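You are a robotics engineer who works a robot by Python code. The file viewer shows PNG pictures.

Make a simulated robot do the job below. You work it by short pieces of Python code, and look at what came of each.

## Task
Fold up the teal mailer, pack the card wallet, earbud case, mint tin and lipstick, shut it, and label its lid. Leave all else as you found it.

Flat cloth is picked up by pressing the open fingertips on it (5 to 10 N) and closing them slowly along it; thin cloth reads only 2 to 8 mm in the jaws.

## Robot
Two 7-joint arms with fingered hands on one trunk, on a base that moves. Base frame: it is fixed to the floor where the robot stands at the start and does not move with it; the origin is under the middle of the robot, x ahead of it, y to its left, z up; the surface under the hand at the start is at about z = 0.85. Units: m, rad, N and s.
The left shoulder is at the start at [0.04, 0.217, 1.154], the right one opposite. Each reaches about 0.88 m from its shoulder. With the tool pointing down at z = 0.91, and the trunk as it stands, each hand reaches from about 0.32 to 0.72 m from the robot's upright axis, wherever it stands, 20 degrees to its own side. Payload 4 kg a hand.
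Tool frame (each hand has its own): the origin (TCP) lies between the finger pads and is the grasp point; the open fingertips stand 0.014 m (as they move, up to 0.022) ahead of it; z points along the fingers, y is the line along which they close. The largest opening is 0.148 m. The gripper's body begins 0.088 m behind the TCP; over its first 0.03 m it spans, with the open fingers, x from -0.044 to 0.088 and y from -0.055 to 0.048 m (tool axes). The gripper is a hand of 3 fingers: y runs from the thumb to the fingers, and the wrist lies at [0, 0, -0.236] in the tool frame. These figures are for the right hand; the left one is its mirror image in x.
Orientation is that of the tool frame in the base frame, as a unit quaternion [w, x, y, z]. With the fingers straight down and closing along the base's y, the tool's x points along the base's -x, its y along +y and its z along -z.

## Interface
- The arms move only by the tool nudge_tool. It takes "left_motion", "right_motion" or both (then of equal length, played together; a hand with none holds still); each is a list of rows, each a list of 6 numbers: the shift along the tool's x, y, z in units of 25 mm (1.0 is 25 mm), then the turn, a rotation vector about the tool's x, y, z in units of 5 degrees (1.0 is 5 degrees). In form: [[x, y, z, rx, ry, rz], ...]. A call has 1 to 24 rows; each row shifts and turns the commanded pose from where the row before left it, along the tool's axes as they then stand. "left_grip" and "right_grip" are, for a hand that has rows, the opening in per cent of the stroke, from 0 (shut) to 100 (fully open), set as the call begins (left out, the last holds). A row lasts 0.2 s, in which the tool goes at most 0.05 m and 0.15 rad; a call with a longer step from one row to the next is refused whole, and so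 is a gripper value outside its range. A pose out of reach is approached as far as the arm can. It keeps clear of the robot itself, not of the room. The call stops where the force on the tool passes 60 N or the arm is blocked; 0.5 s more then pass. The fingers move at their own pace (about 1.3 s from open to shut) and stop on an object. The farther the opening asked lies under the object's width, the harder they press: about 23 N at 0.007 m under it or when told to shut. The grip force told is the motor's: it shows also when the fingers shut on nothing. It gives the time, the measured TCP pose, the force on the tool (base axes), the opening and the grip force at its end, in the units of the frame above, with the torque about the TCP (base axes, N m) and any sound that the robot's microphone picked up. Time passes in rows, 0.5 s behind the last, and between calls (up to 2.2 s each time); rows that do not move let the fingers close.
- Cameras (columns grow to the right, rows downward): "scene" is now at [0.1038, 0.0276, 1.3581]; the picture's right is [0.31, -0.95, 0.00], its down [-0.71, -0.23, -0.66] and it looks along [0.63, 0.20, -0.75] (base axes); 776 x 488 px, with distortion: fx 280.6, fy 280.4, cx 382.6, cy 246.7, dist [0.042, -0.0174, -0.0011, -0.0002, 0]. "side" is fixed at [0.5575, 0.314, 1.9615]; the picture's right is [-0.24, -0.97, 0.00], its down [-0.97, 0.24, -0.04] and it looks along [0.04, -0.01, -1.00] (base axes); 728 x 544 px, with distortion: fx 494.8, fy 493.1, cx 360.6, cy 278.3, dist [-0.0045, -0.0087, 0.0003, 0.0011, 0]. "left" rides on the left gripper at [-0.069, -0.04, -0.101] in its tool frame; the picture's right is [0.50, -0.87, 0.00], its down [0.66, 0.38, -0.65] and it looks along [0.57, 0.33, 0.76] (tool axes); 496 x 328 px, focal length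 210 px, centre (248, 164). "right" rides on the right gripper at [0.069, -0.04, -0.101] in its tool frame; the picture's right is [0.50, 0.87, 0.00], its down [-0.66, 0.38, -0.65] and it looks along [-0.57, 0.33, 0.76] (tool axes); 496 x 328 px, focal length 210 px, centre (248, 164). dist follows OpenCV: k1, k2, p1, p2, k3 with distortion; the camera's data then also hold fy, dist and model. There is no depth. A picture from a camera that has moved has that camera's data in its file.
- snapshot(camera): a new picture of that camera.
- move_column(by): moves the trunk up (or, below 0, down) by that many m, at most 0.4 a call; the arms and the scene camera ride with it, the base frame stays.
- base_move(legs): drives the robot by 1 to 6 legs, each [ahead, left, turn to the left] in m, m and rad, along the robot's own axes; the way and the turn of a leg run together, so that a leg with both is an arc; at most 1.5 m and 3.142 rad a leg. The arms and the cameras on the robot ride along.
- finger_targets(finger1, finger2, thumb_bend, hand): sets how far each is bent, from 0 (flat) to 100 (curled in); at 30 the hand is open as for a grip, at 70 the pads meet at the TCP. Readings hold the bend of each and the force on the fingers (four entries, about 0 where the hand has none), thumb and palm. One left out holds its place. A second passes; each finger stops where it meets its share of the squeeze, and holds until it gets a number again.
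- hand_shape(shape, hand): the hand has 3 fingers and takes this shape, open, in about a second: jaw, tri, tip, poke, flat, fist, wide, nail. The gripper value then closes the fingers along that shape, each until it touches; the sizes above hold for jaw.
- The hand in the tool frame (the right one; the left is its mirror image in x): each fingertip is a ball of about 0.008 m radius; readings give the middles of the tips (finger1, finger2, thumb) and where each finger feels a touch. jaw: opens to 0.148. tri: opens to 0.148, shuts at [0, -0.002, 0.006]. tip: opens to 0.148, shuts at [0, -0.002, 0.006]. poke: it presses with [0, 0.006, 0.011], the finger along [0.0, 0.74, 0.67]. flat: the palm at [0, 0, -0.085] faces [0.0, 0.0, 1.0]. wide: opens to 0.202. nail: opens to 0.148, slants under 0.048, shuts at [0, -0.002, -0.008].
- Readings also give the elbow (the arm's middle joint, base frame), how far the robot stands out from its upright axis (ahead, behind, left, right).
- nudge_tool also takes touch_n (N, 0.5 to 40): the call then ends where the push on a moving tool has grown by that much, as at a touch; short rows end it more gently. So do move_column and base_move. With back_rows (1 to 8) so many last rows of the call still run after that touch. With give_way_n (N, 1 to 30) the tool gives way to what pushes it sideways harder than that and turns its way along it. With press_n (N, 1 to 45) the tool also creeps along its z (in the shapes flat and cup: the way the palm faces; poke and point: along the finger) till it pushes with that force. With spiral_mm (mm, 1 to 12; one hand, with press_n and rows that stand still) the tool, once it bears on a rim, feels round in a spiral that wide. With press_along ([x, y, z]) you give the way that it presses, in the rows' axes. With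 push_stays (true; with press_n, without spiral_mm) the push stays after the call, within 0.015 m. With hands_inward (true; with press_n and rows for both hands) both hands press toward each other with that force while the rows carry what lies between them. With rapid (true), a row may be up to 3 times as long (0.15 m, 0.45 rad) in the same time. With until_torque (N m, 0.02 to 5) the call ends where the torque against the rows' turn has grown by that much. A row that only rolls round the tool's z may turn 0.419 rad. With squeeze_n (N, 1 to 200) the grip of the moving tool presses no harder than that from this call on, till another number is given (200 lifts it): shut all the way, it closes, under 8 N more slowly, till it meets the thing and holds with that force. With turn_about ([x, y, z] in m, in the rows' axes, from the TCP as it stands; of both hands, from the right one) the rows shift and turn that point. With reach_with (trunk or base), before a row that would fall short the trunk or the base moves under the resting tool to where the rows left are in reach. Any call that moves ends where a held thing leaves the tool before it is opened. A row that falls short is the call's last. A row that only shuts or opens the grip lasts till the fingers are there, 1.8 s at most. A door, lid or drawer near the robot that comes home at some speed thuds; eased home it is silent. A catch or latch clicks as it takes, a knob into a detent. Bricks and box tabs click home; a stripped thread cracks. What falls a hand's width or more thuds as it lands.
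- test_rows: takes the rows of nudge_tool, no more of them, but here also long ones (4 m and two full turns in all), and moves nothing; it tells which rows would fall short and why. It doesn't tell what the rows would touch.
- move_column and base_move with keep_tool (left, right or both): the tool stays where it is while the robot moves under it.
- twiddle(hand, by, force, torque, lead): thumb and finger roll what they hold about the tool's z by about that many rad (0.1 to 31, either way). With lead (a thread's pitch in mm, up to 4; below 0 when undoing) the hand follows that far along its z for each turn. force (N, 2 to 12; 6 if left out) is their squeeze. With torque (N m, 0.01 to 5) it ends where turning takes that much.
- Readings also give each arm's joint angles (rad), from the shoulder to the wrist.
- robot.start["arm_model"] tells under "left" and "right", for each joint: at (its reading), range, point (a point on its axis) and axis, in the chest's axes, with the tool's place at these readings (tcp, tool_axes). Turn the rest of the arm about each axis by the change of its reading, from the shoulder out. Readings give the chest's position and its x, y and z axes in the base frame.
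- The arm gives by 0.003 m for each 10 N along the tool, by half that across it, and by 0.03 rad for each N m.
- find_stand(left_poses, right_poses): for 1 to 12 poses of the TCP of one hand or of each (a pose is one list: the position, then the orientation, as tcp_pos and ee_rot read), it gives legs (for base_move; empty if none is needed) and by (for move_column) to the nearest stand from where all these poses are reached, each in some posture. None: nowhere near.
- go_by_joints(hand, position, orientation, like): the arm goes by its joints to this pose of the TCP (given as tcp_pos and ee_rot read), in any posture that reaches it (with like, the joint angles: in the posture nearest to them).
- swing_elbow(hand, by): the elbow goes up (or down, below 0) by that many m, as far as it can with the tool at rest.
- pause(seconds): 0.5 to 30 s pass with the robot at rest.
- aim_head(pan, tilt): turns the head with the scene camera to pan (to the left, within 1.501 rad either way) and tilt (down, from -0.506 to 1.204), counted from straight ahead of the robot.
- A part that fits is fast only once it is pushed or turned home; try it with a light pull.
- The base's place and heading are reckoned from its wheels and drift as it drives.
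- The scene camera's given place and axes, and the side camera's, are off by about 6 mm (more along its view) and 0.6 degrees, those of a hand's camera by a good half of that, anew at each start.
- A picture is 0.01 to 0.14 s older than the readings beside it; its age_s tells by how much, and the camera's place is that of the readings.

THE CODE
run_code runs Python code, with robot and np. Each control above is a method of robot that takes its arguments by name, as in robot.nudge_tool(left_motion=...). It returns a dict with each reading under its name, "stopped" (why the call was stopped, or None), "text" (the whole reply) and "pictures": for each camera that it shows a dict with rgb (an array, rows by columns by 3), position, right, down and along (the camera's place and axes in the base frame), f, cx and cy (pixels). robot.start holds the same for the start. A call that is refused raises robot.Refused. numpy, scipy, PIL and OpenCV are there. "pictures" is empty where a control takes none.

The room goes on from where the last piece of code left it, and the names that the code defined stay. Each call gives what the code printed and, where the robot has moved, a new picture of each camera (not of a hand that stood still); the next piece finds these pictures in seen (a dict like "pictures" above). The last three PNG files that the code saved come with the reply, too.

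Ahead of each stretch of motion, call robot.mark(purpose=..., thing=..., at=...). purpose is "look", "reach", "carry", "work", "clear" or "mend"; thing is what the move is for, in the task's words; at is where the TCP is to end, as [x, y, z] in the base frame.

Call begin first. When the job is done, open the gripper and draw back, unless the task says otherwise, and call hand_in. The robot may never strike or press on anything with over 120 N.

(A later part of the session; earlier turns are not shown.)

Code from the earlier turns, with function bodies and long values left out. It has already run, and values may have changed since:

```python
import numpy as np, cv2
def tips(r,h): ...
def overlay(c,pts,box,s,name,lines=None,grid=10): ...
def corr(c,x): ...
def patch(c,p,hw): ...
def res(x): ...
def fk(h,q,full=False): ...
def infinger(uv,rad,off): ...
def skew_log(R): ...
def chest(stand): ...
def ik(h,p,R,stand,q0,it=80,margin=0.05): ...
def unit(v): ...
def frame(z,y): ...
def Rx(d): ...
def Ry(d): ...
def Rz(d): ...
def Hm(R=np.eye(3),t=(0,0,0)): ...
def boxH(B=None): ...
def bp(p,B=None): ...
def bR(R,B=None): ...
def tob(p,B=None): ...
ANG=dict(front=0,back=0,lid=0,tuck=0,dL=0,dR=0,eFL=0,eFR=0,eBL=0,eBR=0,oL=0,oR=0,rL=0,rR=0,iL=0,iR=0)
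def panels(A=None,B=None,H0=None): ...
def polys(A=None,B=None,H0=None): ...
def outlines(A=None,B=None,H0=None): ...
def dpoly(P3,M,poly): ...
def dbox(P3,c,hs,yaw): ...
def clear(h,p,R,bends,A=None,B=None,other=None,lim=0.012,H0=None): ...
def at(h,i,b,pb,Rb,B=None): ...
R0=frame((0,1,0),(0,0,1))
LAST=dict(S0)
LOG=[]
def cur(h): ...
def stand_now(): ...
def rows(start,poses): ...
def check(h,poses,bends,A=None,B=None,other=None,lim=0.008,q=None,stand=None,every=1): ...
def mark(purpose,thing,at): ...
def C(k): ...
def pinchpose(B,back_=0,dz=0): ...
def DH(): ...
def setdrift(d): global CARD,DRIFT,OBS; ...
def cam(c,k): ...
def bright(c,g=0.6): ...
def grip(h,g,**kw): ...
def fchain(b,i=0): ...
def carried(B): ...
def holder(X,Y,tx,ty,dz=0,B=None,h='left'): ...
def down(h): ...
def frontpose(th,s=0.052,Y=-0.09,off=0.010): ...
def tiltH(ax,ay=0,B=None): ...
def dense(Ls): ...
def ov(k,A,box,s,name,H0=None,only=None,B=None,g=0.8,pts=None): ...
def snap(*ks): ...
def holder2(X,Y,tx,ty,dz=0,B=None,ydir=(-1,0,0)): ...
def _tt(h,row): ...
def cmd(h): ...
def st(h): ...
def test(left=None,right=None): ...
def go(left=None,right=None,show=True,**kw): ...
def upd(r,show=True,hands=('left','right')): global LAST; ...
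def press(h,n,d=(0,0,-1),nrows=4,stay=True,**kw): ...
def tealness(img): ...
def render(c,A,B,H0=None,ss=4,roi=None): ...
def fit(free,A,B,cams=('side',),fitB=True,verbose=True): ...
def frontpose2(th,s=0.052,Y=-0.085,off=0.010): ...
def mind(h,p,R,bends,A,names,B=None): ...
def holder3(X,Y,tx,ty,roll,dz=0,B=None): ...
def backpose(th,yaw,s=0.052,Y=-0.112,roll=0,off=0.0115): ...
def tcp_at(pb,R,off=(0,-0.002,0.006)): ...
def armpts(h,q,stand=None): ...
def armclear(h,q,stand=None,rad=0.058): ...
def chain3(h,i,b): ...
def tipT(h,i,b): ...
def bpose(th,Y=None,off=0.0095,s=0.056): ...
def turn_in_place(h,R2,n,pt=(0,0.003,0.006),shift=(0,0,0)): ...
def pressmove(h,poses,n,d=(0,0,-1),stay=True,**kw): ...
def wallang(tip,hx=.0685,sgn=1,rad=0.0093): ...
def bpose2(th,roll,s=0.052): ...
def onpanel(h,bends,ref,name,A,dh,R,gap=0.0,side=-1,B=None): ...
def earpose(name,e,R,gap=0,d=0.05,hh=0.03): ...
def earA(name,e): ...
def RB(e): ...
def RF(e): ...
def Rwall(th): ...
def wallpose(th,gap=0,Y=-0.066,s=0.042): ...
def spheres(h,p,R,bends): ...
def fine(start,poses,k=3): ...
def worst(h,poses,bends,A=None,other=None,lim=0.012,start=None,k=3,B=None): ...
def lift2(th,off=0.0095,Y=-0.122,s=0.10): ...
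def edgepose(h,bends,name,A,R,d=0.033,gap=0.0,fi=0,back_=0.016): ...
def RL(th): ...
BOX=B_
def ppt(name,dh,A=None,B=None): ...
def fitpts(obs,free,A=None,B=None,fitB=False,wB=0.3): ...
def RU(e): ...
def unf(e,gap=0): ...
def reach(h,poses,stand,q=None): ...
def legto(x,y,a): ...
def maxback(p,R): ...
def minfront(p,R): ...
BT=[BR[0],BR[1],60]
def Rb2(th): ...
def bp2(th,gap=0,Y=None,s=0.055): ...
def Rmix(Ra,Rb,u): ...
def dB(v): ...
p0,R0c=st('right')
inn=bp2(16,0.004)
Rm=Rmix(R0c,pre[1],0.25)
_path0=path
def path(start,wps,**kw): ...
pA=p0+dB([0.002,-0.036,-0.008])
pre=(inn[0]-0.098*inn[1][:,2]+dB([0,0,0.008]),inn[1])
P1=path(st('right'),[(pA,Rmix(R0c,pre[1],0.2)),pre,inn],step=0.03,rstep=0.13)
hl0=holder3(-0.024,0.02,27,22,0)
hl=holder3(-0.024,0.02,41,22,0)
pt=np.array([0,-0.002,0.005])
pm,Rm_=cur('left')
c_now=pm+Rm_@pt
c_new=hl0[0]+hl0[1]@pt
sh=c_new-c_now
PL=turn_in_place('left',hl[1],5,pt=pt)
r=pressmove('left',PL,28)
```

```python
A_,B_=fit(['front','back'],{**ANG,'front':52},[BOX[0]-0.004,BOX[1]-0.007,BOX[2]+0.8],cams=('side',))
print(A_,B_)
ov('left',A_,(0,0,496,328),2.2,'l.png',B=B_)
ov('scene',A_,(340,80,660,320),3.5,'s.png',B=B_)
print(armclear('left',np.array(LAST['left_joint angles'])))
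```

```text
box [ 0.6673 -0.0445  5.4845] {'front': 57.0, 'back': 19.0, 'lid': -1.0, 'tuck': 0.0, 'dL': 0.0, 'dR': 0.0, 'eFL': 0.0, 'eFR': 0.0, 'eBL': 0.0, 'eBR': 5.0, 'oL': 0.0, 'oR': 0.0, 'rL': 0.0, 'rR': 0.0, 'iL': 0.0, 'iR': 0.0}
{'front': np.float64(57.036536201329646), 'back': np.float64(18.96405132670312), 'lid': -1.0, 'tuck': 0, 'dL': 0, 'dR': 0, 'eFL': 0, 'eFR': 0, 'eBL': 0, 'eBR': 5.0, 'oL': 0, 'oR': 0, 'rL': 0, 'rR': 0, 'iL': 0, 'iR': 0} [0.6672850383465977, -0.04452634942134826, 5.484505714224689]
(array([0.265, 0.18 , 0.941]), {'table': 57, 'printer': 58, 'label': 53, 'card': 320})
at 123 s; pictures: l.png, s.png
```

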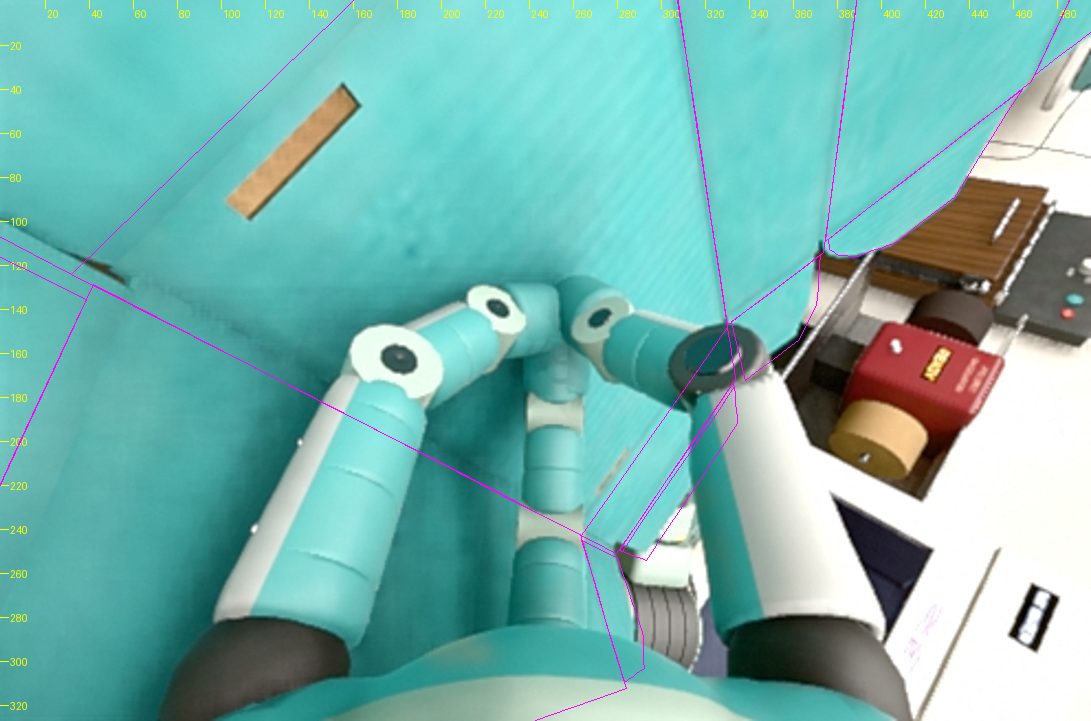

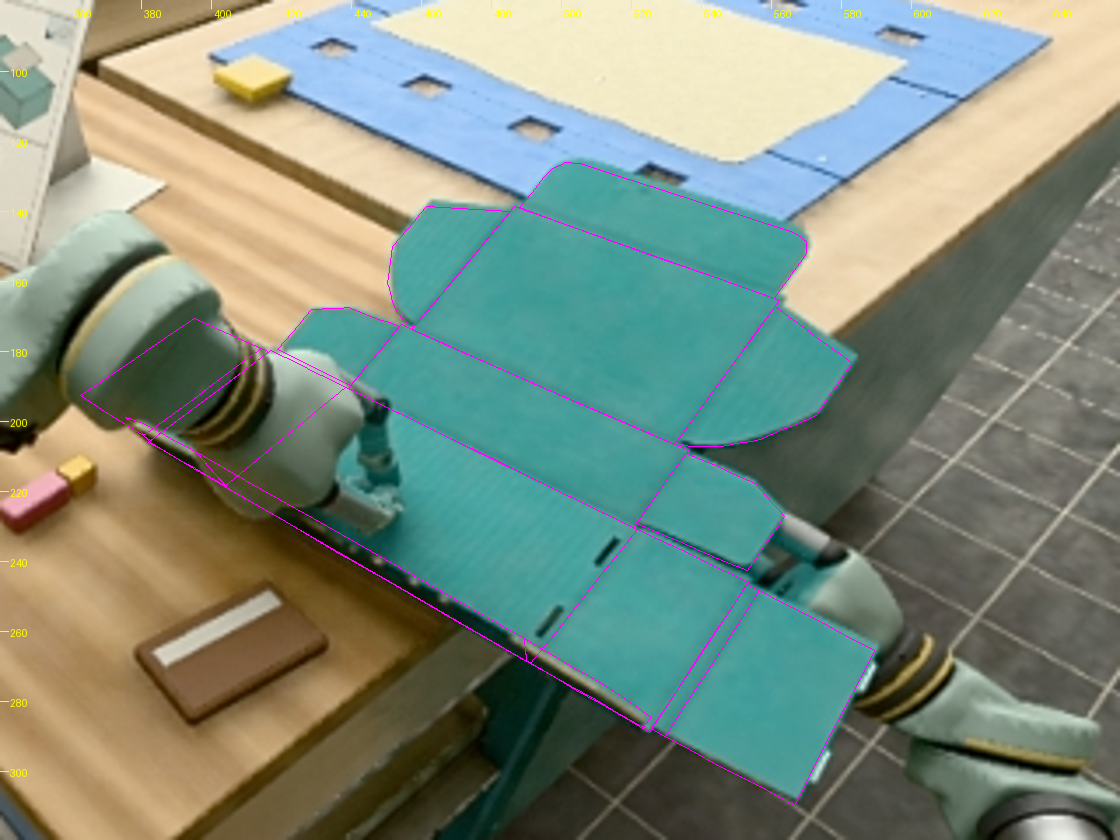

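```python
BOX[:]=B_; ANG.update(front=57.,back=19.)
BT=[np.array(LAST['right_fingertips'][0]),np.array(LAST['right_fingertips'][1]),60]
def bp2(th,gap=0,Y=None,s=0.054):
    Y=np.interp(th,[50,90],[-0.094,-0.078]) if Y is None else Y
    return onpanel('right',BT,BT[1],'back',dict(back=th),(s,Y),Rb2(th),gap)
T=[19,23]+list(np.linspace(30,128,15))+[133,136]
P=[bp2(t) for t in T]
oth=('left',*cur('left'),[np.array(x) for x in LAST['left_fingertips']])
print(worst('right',P,BT,lambda i:dict(back=np.interp(i,range(len(T)),T)),other=oth,lim=0.005),test(right=P), maxback(*cur('left')))
print(np.abs(np.array(rows(st('right'),P))).max(0))
mark('work','teal mailer: back wall',P[-1][0])
r=go(right=P)
print(r['right_fingertips'])
snap('scene','side','left','right')
ov('scene',dict(back=130),(300,60,660,320),3,'s.png')
ov('side',dict(back=130),(370,120,640,340),4,'d.png')
```

```text
{'t1-back': (0, 0), 'f1-back': (0, 0), 't2-table': (1, 3), 'f1-eBR': (1, 0), 't0-table': (4, 0), 't1-eBR': (5, 0), 'f1-lid': (5, 7), 't0-back': (5, 17)} True 133
[0.218  0.259  0.205  0.2899 0.3907 1.1656]
t 127.5 stopped: None
  ( left [0.641, -0.018, 0.865] F [-3.9, 4.2, 27.7] )
  right p [0.7319, -0.1273, 0.8987] F [2.5, -1.4, 1.0] T [-0.02, 0.08, 0.05] gap 0.0226 bend [63.0, 63.0, 60.0] ff [0.0, 3.1, 0.1, 0.0, 0.0, 0.0] q [ 0.81  0.62 -0.62  1.41 -1.42  1.23 -0.93]
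   right miss mm [0.2 1.2 1. ] deg [-0.1 -0.2  0.2] elbow [0.6081, -0.5485, 0.8891]
[[0.0066, 0.0086, 0.0138], [-0.0114, 0.0039, 0.014], [-0.0004, -0.0262, 0.0055]]
at 127 s; pictures: scene, right, side, s.png, d.png
```

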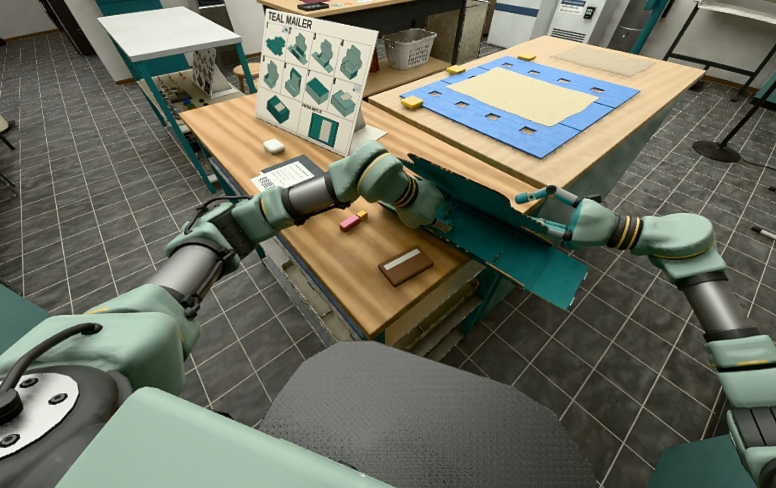

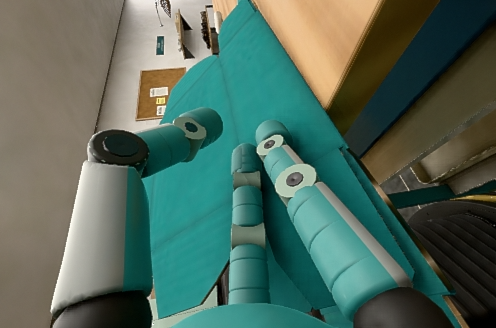

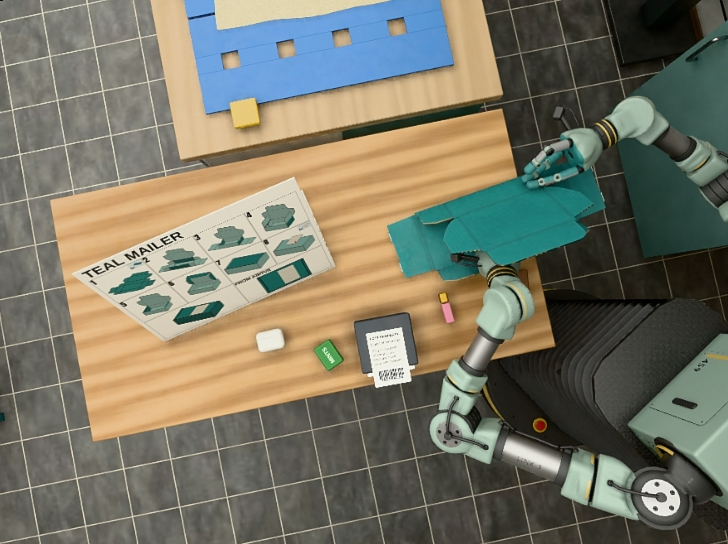

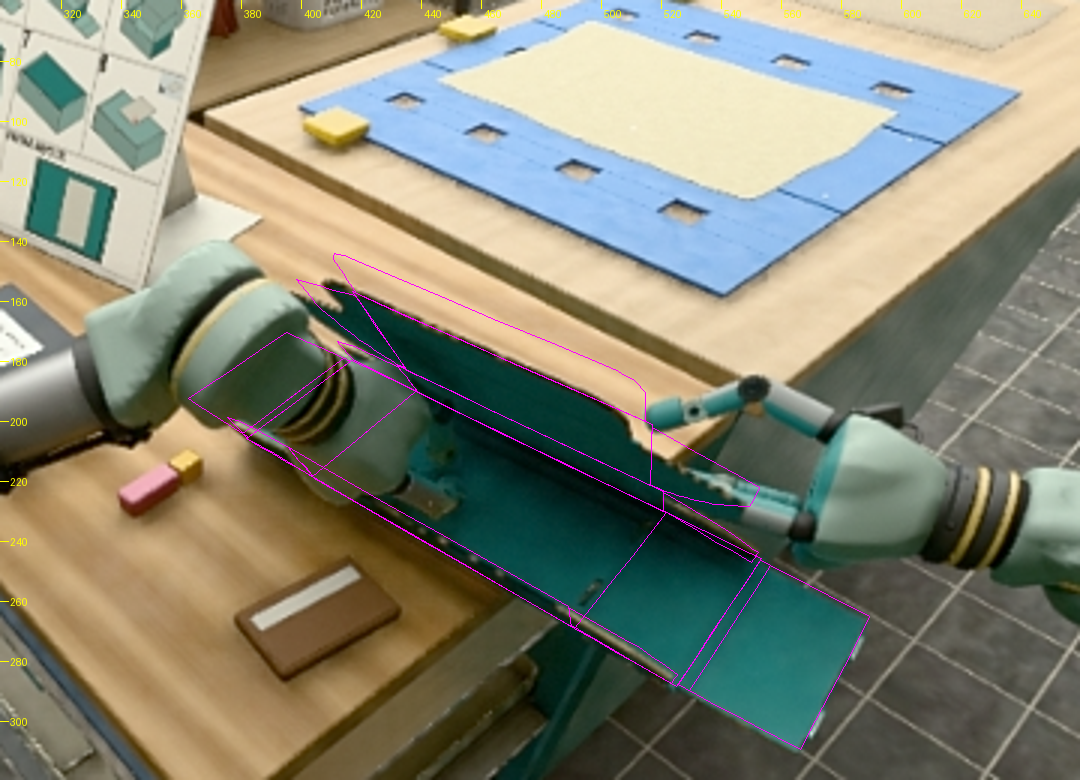

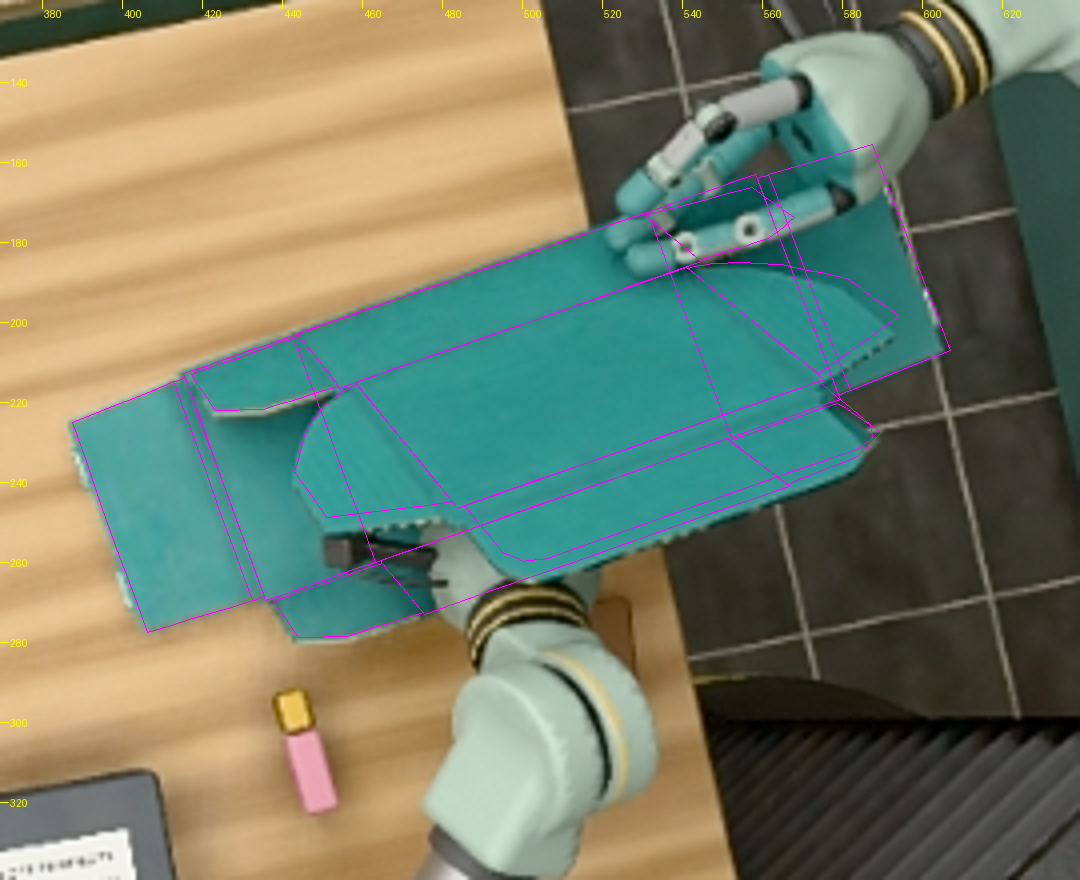

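```python
T=[139,142,145,148,151,154,157]
P=[bp2(t) for t in T]
r=go(right=P,touch_n=9)
print(r['right_fingertips'])
snap('scene','side','left','right')
tp=np.array([np.ravel(tob(t)) for t in tips(LAST,'right')]); print(tp,[wallang(t) for t in tp[:2]])
A_,_=fit(['back','lid'],{**ANG,'back':138,'lid':-3},BOX,cams=('side','scene'),fitB=False)
ov('scene',A_,(300,60,660,320),3,'s.png')
ov('side',A_,(370,120,640,340),4,'d.png')
```

```text
t 129.3 stopped: stopped in row 7 (right hand): the force on the tool changed by as much as was asked; the commanded pose now lies on the row's line, as far along as the tool got
  ( left [0.6409, -0.018, 0.8649] F [-2.3, 3.4, 27.2] )
  right p [0.7246, -0.1295, 0.9007] F [4.1, 1.3, 4.4] T [-0.07, 0.06, 0.09] gap 0.0225 bend [63.0, 65.0, 60.0] ff [0.0, 5.8, 0.0, 0.1, 0.0, 0.0] q [ 0.79  0.65 -0.62  1.53 -1.48  1.15 -1.03]
   right miss mm [ 8.5  0.4 10.5] deg [-0.9  6.8  0.2] elbow [0.6069, -0.5645, 0.8895]
[[0.0066, 0.0086, 0.0138], [-0.0091, -0.0001, 0.0133], [-0.0004, -0.0262, 0.0055]]
[[ 0.0512 -0.0785  0.0367]
 [ 0.0385 -0.0778  0.0493]
 [ 0.0545 -0.0781  0.073 ]] [(np.float64(129.39784679501733), np.float64(0.03964461816034527)), (np.float64(131.25281996238513), np.float64(0.05688112668017435))]
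box [ 0.6673 -0.0445  5.4845] {'front': 57.0, 'back': 128.2, 'lid': 11.1, 'tuck': 0.0, 'dL': 0.0, 'dR': 0.0, 'eFL': 0.0, 'eFR': 0.0, 'eBL': 0.0, 'eBR': 5.0, 'oL': 0.0, 'oR': 0.0, 'rL': 0.0, 'rR': 0.0, 'iL': 0.0, 'iR': 0.0}
at 129 s; pictures: scene, right, side, s.png, d.png
```

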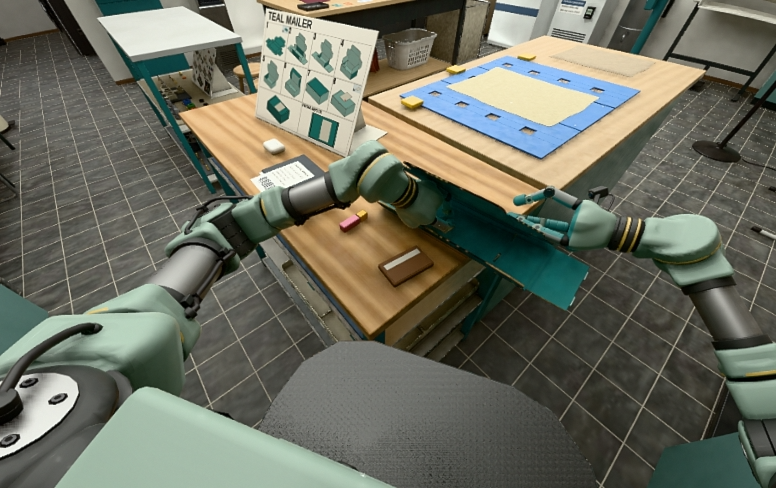

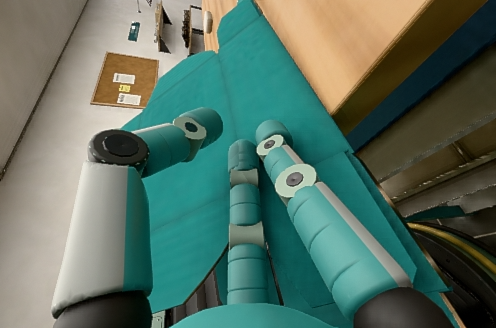

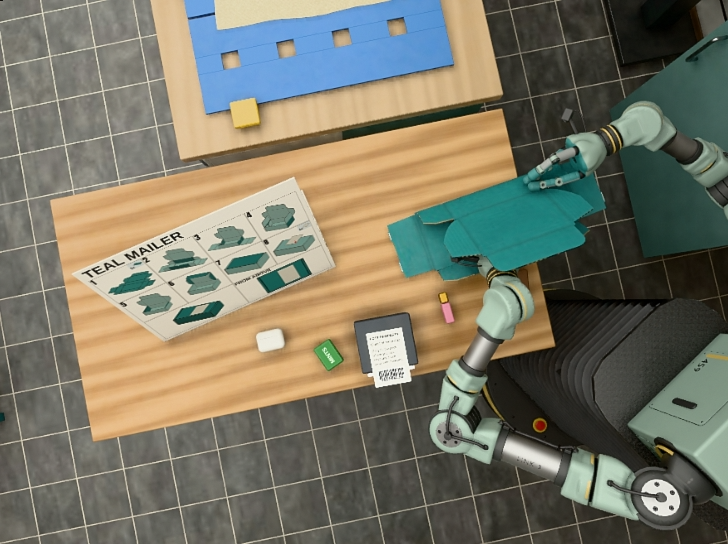

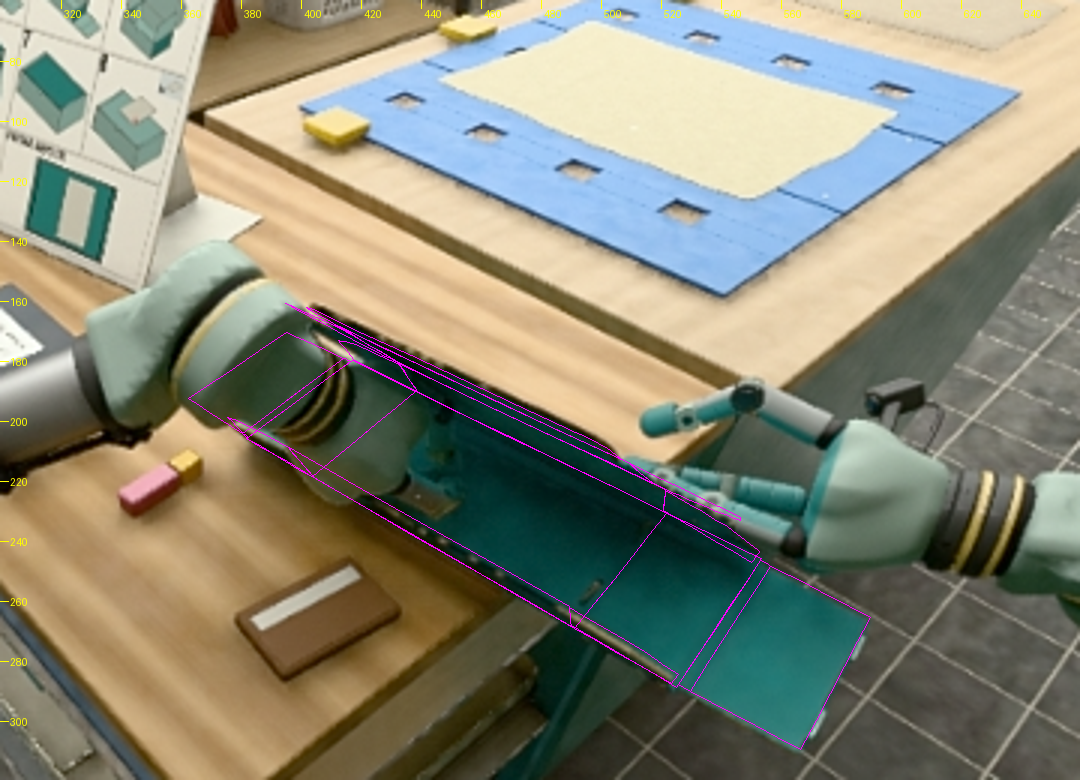

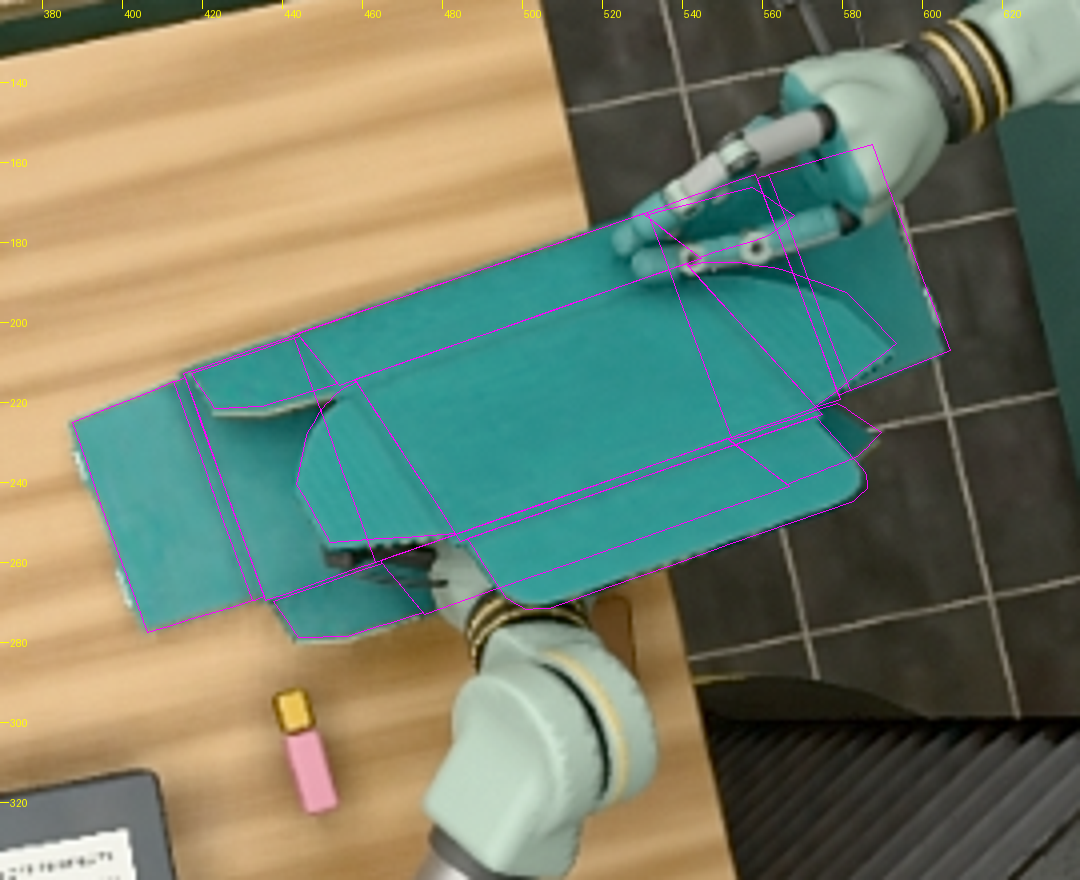

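```python
for r_ in LOG[-4:]: print(r_['left_contact_force'],r_['left_wrist_torque'],r_['right_contact_force'],r_['left_finger forces'])
ov('left',dict(back=134,lid=2),(0,0,496,328),2.2,'l.png',g=0.6)
ov('right',dict(back=134,lid=2),(0,0,496,328),2.2,'r.png',g=0.6)
```

```text
[1.6, 4.4, 21.9] [0.08, -0.02, -0.01] [0.4, 0.1, 0.0] [0.0, 0.0, 0.0, 0.1, 0.0, 0.1]
[-1.8, 3.5, 27.6] [0.43, 0.33, -0.08] [-0.8, -0.1, -0.2] [18.1, 0.0, 0.0, 0.0, 0.0, 1.1]
[-3.9, 4.2, 27.7] [0.41, 0.26, -0.06] [2.5, -1.4, 1.0] [17.8, 0.0, 0.1, 0.0, 0.0, 1.0]
[-2.3, 3.4, 27.2] [0.44, 0.29, -0.08] [4.1, 1.3, 4.4] [18.1, 0.1, 0.0, 0.1, 0.0, 0.8]
at 129 s; pictures: l.png, r.png
```

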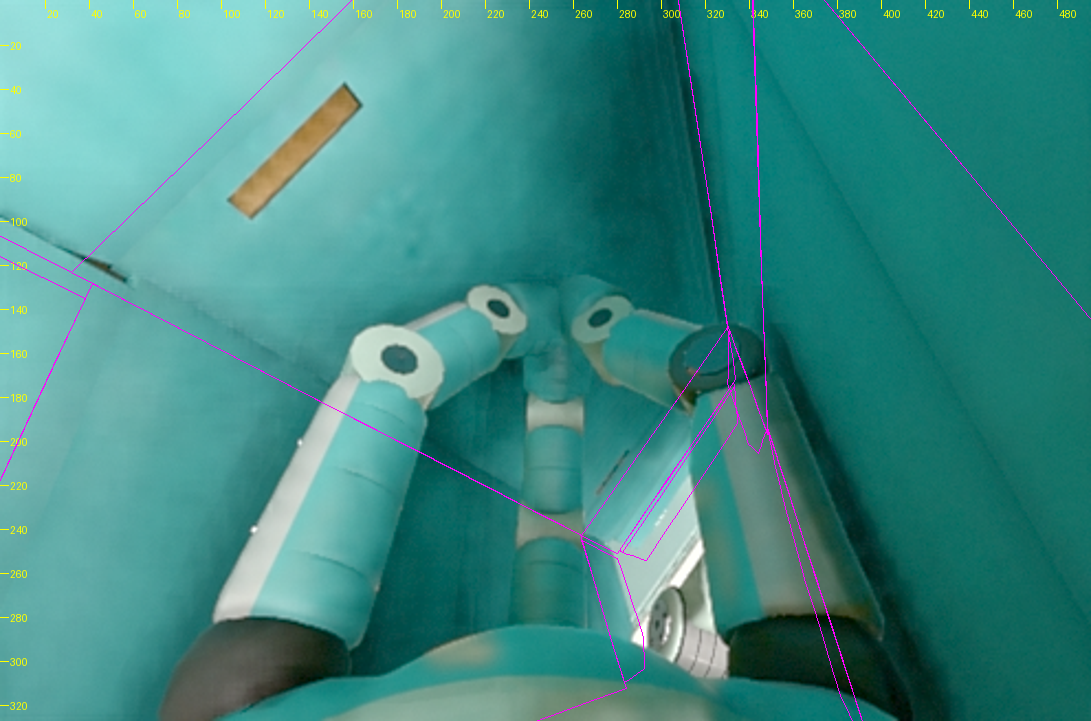

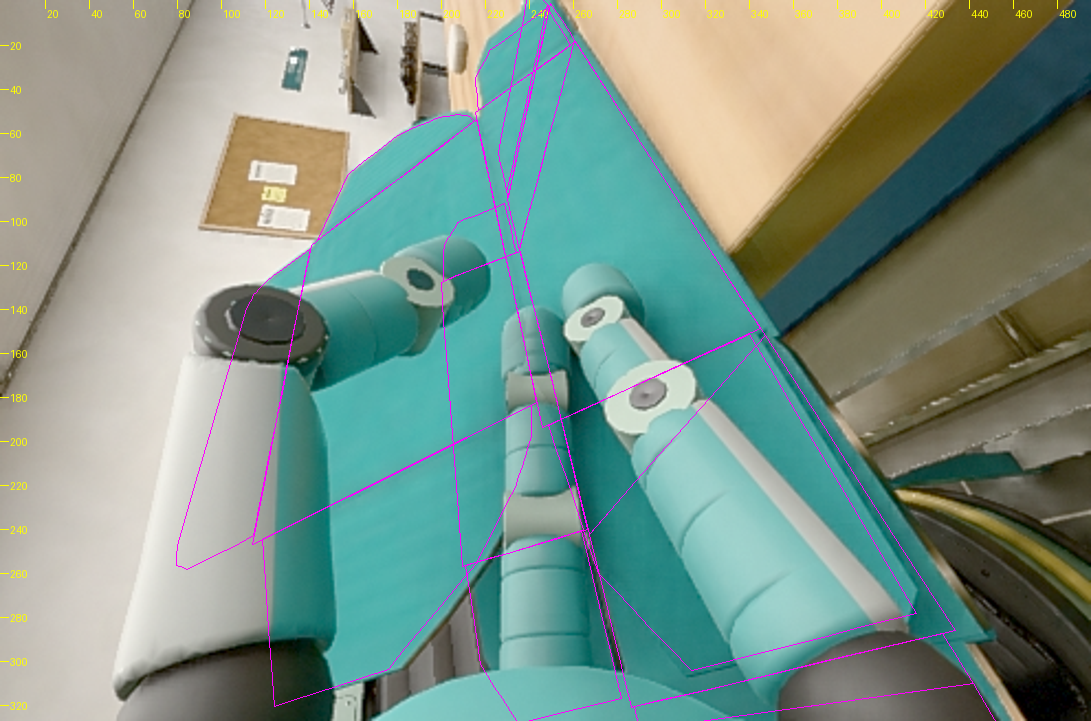

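```python
def RE(yaw,pitch,roll): return bR(Rz(yaw)@Rx(-pitch)@R0@Rz(roll))
BC=[np.array([0.0066,0.0086,0.0138]),np.array([-0.011,0.004,0.014]),67]
refc=(BC[0]+BC[1])/2
Rc=st('right')[1]
print(np.round(bR(np.eye(3)).T@Rc,2))
def rel(th,gap=0):
    u=np.interp(th,[75,145],[1,0]); R=Rmix(Rc,RE(22,6,-160),u)
    return onpanel('right',BC,BC[1],'back',dict(back=th),(np.interp(th,[75,135],[0.046,0.054]),np.interp(th,[75,135],[-0.088,-0.078])),R,gap)
Tr=[141,134,126,118,110,102,95,88,82,77,73,70]
PR=[rel(t) for t in Tr]+[rel(68,0.003),rel(66,0.006)]
for t,(p,R) in zip(Tr+[70,70],PR): print(t,np.round(tob(p),3),{k:v for k,v in clear('right',p,R,BC,dict(back=t,lid=0),lim=0.008).items()})
print(test(right=PR))
```

```text
[[ 0.96 -0.26 -0.13]
 [ 0.06 -0.25  0.97]
 [-0.29 -0.93 -0.22]]
141 [[ 0.046 -0.09   0.046]] {'t1-back': 0, 'f1-back': 0, 'f1-eBR': 1, 't0-back': 3, 'f0-back': 4, 'f1-lid': 4, 't1-lid': 5, 'f1-dR': 5}
134 [[ 0.052 -0.09   0.049]] {'t1-back': 0, 'f1-back': 0, 'f1-eBR': 1, 'f1-lid': 4, 't0-back': 5, 't1-lid': 5, 'f0-back': 6, 'f1-dR': 6}
126 [[ 0.059 -0.091  0.052]] {'t1-back': 0, 'f1-back': 0, 'f1-eBR': 1, 'f1-lid': 5, 't1-lid': 6, 't0-back': 7, 'f1-dR': 7}
118 [[ 0.067 -0.091  0.054]] {'t1-back': 0, 'f1-back': 0, 'f1-eBR': 1, 'f1-lid': 6, 't1-lid': 7, 'f1-dR': 8}
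110 [[ 0.075 -0.092  0.054]] {'t1-back': 0, 'f1-back': 0, 'f1-eBR': 1, 'f1-lid': 7, 't1-lid': 8}
102 [[ 0.082 -0.093  0.054]] {'t1-back': 0, 'f1-back': 0, 'f1-eBR': 2}
95 [[ 0.089 -0.094  0.052]] {'t1-back': 0, 'f1-back': 0, 'f1-eBR': 2}
88 [[ 0.095 -0.095  0.05 ]] {'t1-back': 0, 'f1-back': 1, 'f1-eBR': 2}
82 [[ 0.1   -0.096  0.048]] {'t1-back': 0, 'f1-back': 1, 'f1-eBR': 2}
77 [[ 0.104 -0.096  0.045]] {'t1-back': 0, 'f1-back': 1, 'f1-eBR': 2}
73 [[ 0.107 -0.097  0.044]] {'t1-back': 0, 'f1-back': 1, 'f1-eBR': 2}
70 [[ 0.109 -0.097  0.042]] {'t1-back': 0, 'f1-back': 1, 'f1-eBR': 2}
70 [[ 0.113 -0.097  0.04 ]] {'t1-back': 5, 'f1-back': 5, 'f1-eBR': 6}
70 [[ 0.117 -0.097  0.038]] {}
True
at 129 s; pictures: scene, side
```

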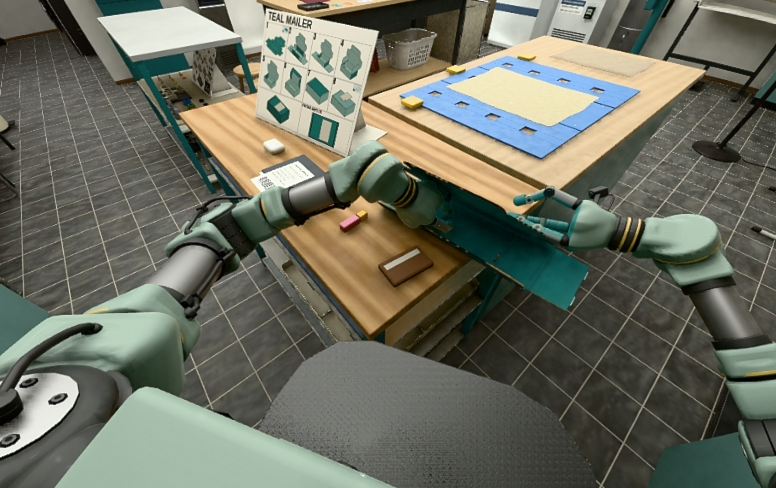

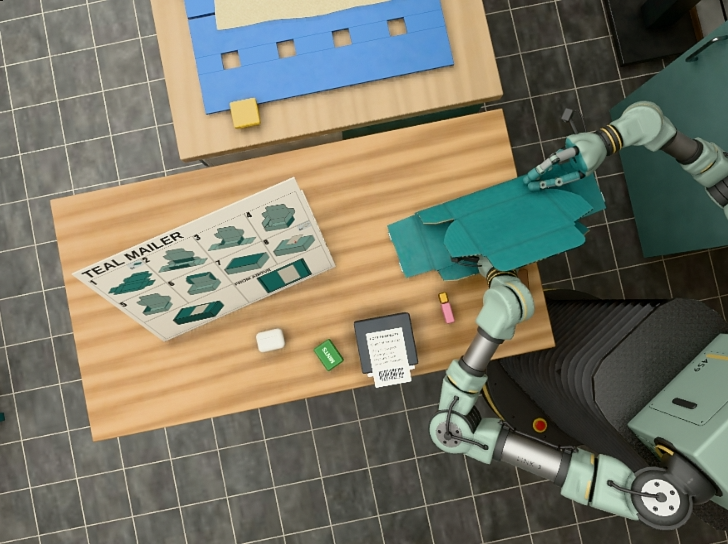

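```python
mark('work','teal mailer: back wall',PR[-1][0])
r=upd(robot.finger_targets(thumb_bend=67,hand='right'),hands=['right']); print(r['right_fingertips'])
r=upd(robot.pause(seconds=3),hands=['right'])
r=go(right=PR)
print(r['right_fingertips'])
snap('scene','side','left','right')
A_,_=fit(['back','lid'],{**ANG,'back':72,'lid':-2},BOX,cams=('side','scene'),fitB=False)
ov('scene',A_,(300,20,660,320),3,'s.png')
ov('side',A_,(370,80,640,340),4,'d.png')
ov('left',A_,(0,0,496,328),2.2,'l.png')
```

```text
t 130.3 stopped: None
  ( left [0.641, -0.018, 0.8649] F [-3.6, 2.8, 28.3] )
  right p [0.7251, -0.1294, 0.9011] F [4.4, 1.2, 3.7] T [-0.07, 0.03, 0.1] gap 0.0099 bend [63.0, 65.0, 67.0] ff [0.0, 6.1, 0.0, 0.0, 0.0, 0.1] q [ 0.79  0.65 -0.62  1.52 -1.48  1.14 -1.03]
[[0.0066, 0.0086, 0.0138], [-0.0097, 0.0006, 0.0123], [0.0004, -0.0141, 0.0054]]
t 133.3 stopped: None
  ( left [0.6409, -0.018, 0.8649] F [-3.6, 3.6, 27.8] )
  right p [0.7251, -0.1294, 0.9011] F [5.5, 2.3, 3.6] T [-0.07, 0.06, 0.07] gap 0.0099 bend [63.0, 65.0, 67.0] ff [0.0, 6.0, 0.0, 0.0, 0.1, 0.0] q [ 0.79  0.65 -0.62  1.52 -1.48  1.14 -1.03]
t 137.5 stopped: None
  ( left [0.641, -0.018, 0.8649] F [-3.3, 2.8, 27.1] )
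  right p [0.7941, -0.1303, 0.8884] F [-0.5, -0.7, 0.8] T [-0.01, -0.04, -0.01] gap 0.0099 bend [63.0, 61.0, 67.0] ff [0.1, 0.0, 0.0, 0.0, 0.0, 0.0] q [ 1.16  0.39 -0.82  0.47 -1.39  1.91 -1.94]
   right miss mm [ 0.9 -0.9 -0.7] deg [ 0.1  0.2 -0.3] elbow [0.647, -0.4457, 0.9615]
[[0.0066, 0.0086, 0.0138], [-0.0156, 0.008, 0.0149], [0.0004, -0.0141, 0.0054]]
box [ 0.6673 -0.0445  5.4845] {'front': 57.0, 'back': 76.2, 'lid': -3.0, 'tuck': 0.0, 'dL': 0.0, 'dR': 0.0, 'eFL': 0.0, 'eFR': 0.0, 'eBL': 0.0, 'eBR': 5.0, 'oL': 0.0, 'oR': 0.0, 'rL': 0.0, 'rR': 0.0, 'iL': 0.0, 'iR': 0.0}
at 138 s; pictures: scene, right, side, s.png, d.png, l.png
```

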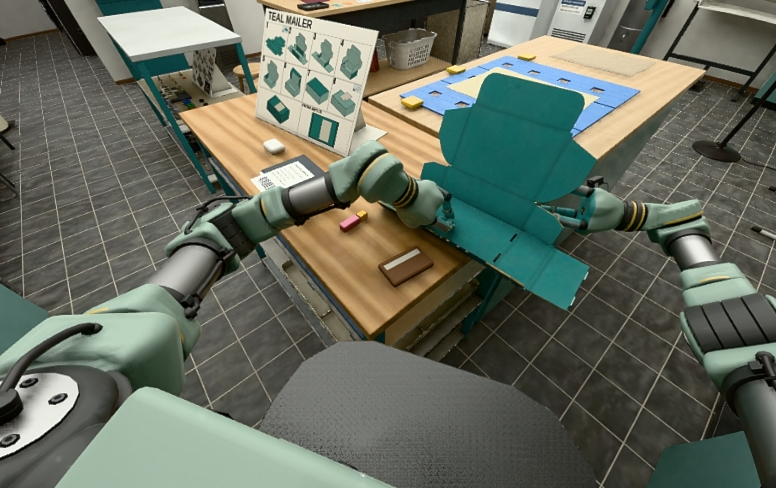

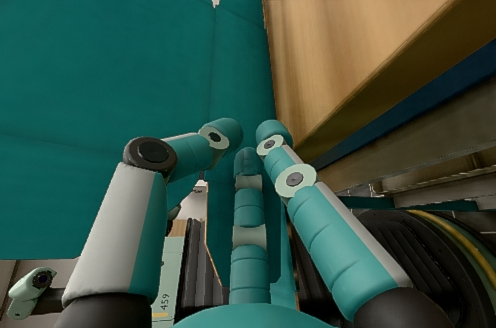

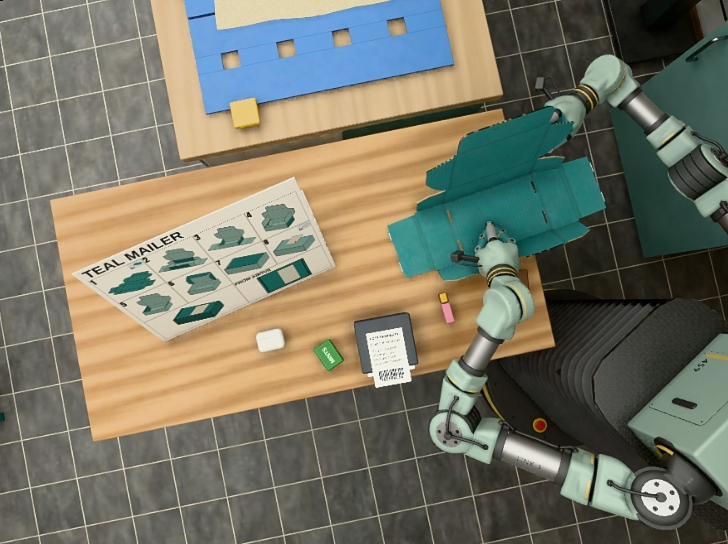

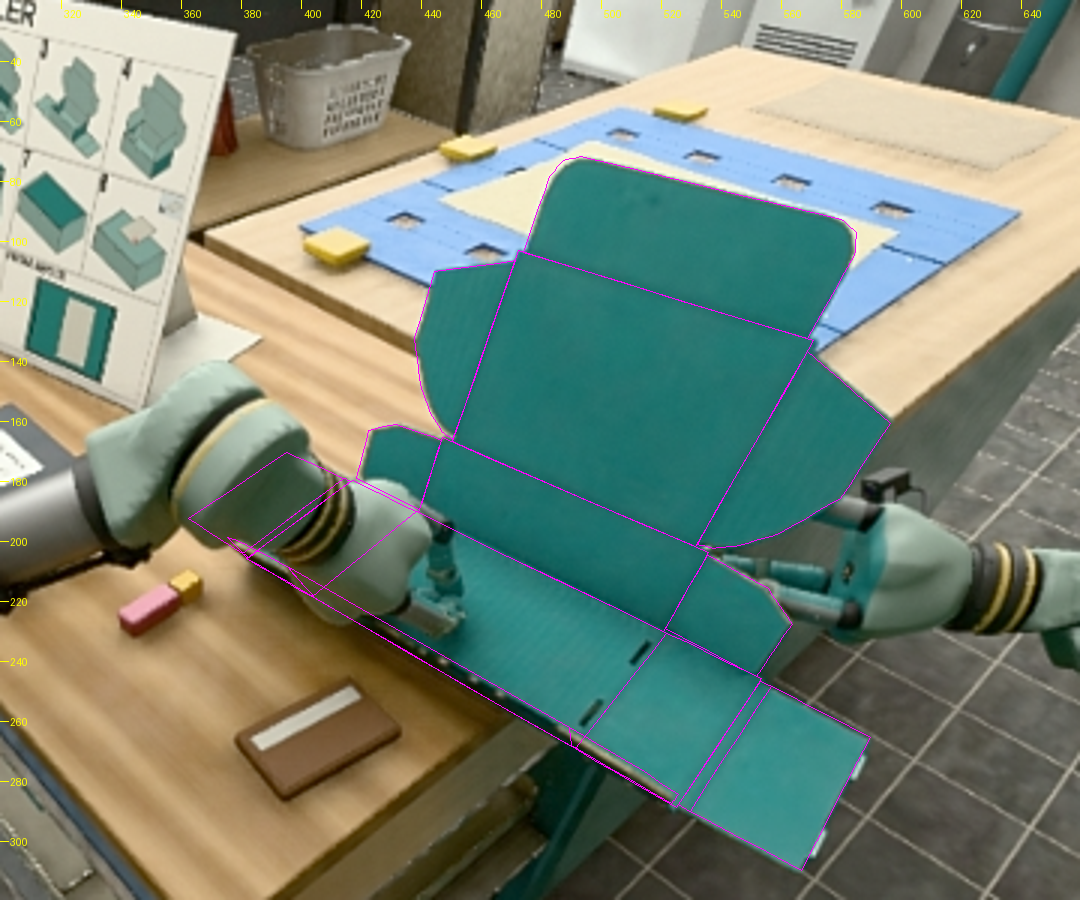

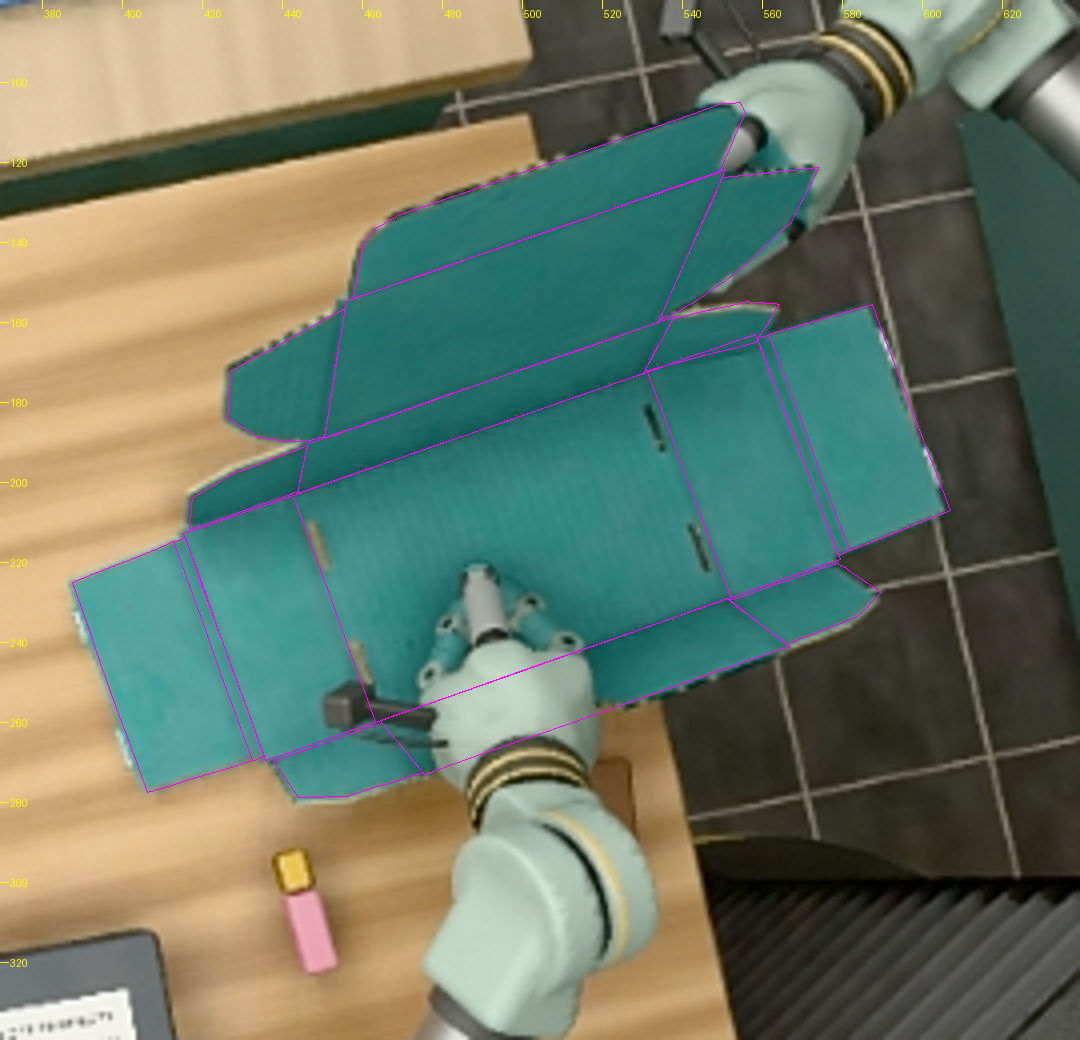

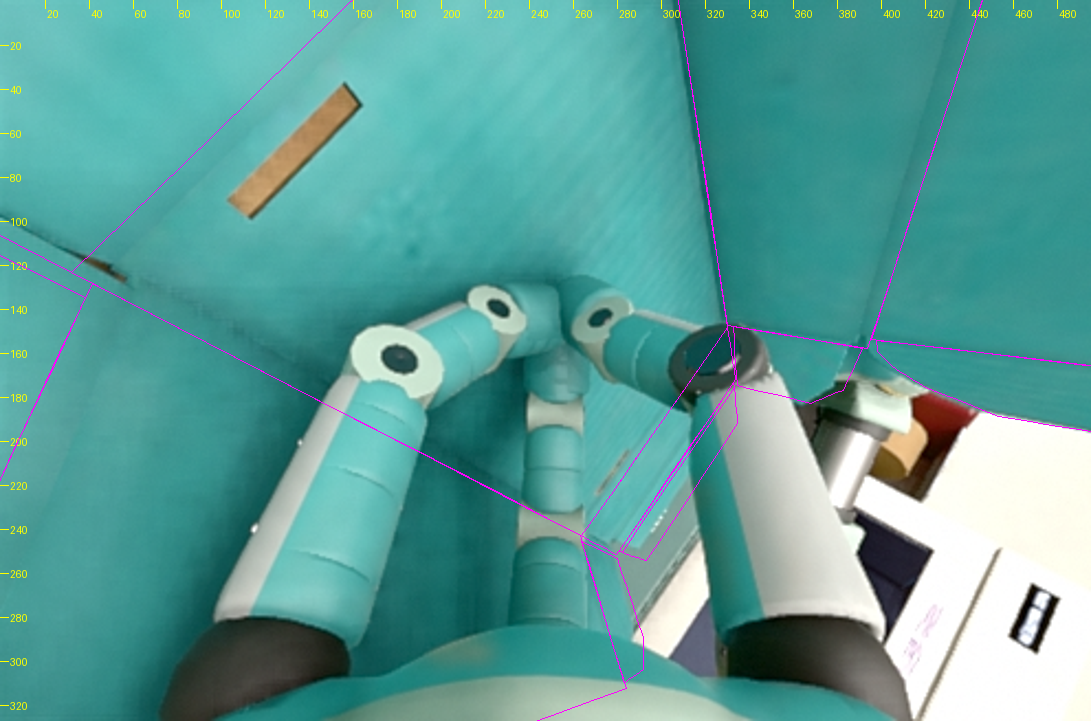

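```python
ANG.update(back=75.,lid=-2.,eBR=2.)
BC=[np.array(x) for x in LAST['right_fingertips'][:2]]+[67]
refc=(BC[0]+BC[1])/2
def eA(e): return dict(eBR=e,back=np.interp(e,[0,20,70,95,130],[75,79,78,75,74]))
def ebr(e,gap=0,hh=0.019):
    R=RE(np.interp(e,[0,60,130],[16,10,0]),np.interp(e,[0,40],[16,21]),np.interp(e,[0,90],[-165,-178]))
    return onpanel('right',BC,refc,'eBR',eA(e),(np.interp(e,[0,60,90,130],[0.046,0.046,0.046,0.052]),hh),R,gap)
E=[8,22,38,54,70,84,97,108,117,124,129,132]
pre=ebr(2,0.005)
PP=path(st('right'),[pre],step=0.025,ease=False)
PE=[ebr(e) for e in E]
print(len(PP),worst('right',PP,BC,lim=0.008))
for e,(p,R) in zip(E,PE):
    M,_=panels(eA(e))['eBR']; tp=np.array([p+R@tipT('right',i,BC[i]) for i in range(3)]); loc=(tp-M[:3,3])@M[:3,:3]
    print(e,np.round(tob(p),3),np.round(loc*1000).astype(int).tolist(),{k:v for k,v in clear('right',p,R,BC,eA(e),lim=0.012).items() if 'eBR' not in k})
print(test(right=PP+PE))
```

```text
3 {'t1-eBR': (5, 2), 'f1-eBR': (5, 2), 't1-back': (7, 0)}
8 [[ 0.095 -0.162  0.027]] [[43, 19, -31], [49, 19, -9], [45, 42, -25]] {'t1-oR': 10, 'f1-oR': 12}
22 [[ 0.081 -0.164  0.031]] [[41, 19, -29], [51, 19, -9], [44, 42, -23]] {'t1-oR': 12}
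38 [[ 0.066 -0.161  0.034]] [[38, 19, -25], [54, 19, -9], [43, 43, -20]] {'t0-oR': 10}
54 [[ 0.052 -0.153  0.037]] [[37, 20, -21], [55, 18, -9], [44, 43, -16]] {}
70 [[ 0.041 -0.142  0.04 ]] [[35, 20, -16], [57, 18, -9], [45, 43, -13]] {}
84 [[ 0.036 -0.129  0.043]] [[35, 21, -11], [57, 17, -9], [46, 43, -10]] {}
97 [[ 0.033 -0.12   0.044]] [[36, 21, -9], [58, 17, -12], [48, 43, -11]] {}
108 [[ 0.031 -0.112  0.045]] [[38, 22, -9], [59, 16, -16], [50, 43, -13]] {}
117 [[ 0.03  -0.104  0.046]] [[40, 22, -9], [60, 16, -18], [51, 43, -15]] {}
124 [[ 0.03  -0.099  0.046]] [[42, 22, -9], [60, 16, -20], [52, 43, -16]] {'cam-dR': 8}
129 [[ 0.03  -0.094  0.046]] [[43, 22, -9], [61, 16, -22], [53, 43, -17]] {'cam-dR': 5}
132 [[ 0.031 -0.092  0.045]] [[43, 22, -9], [61, 16, -23], [53, 43, -17]] {'cam-dR': 3}
True
at 138 s; pictures: scene, side
```

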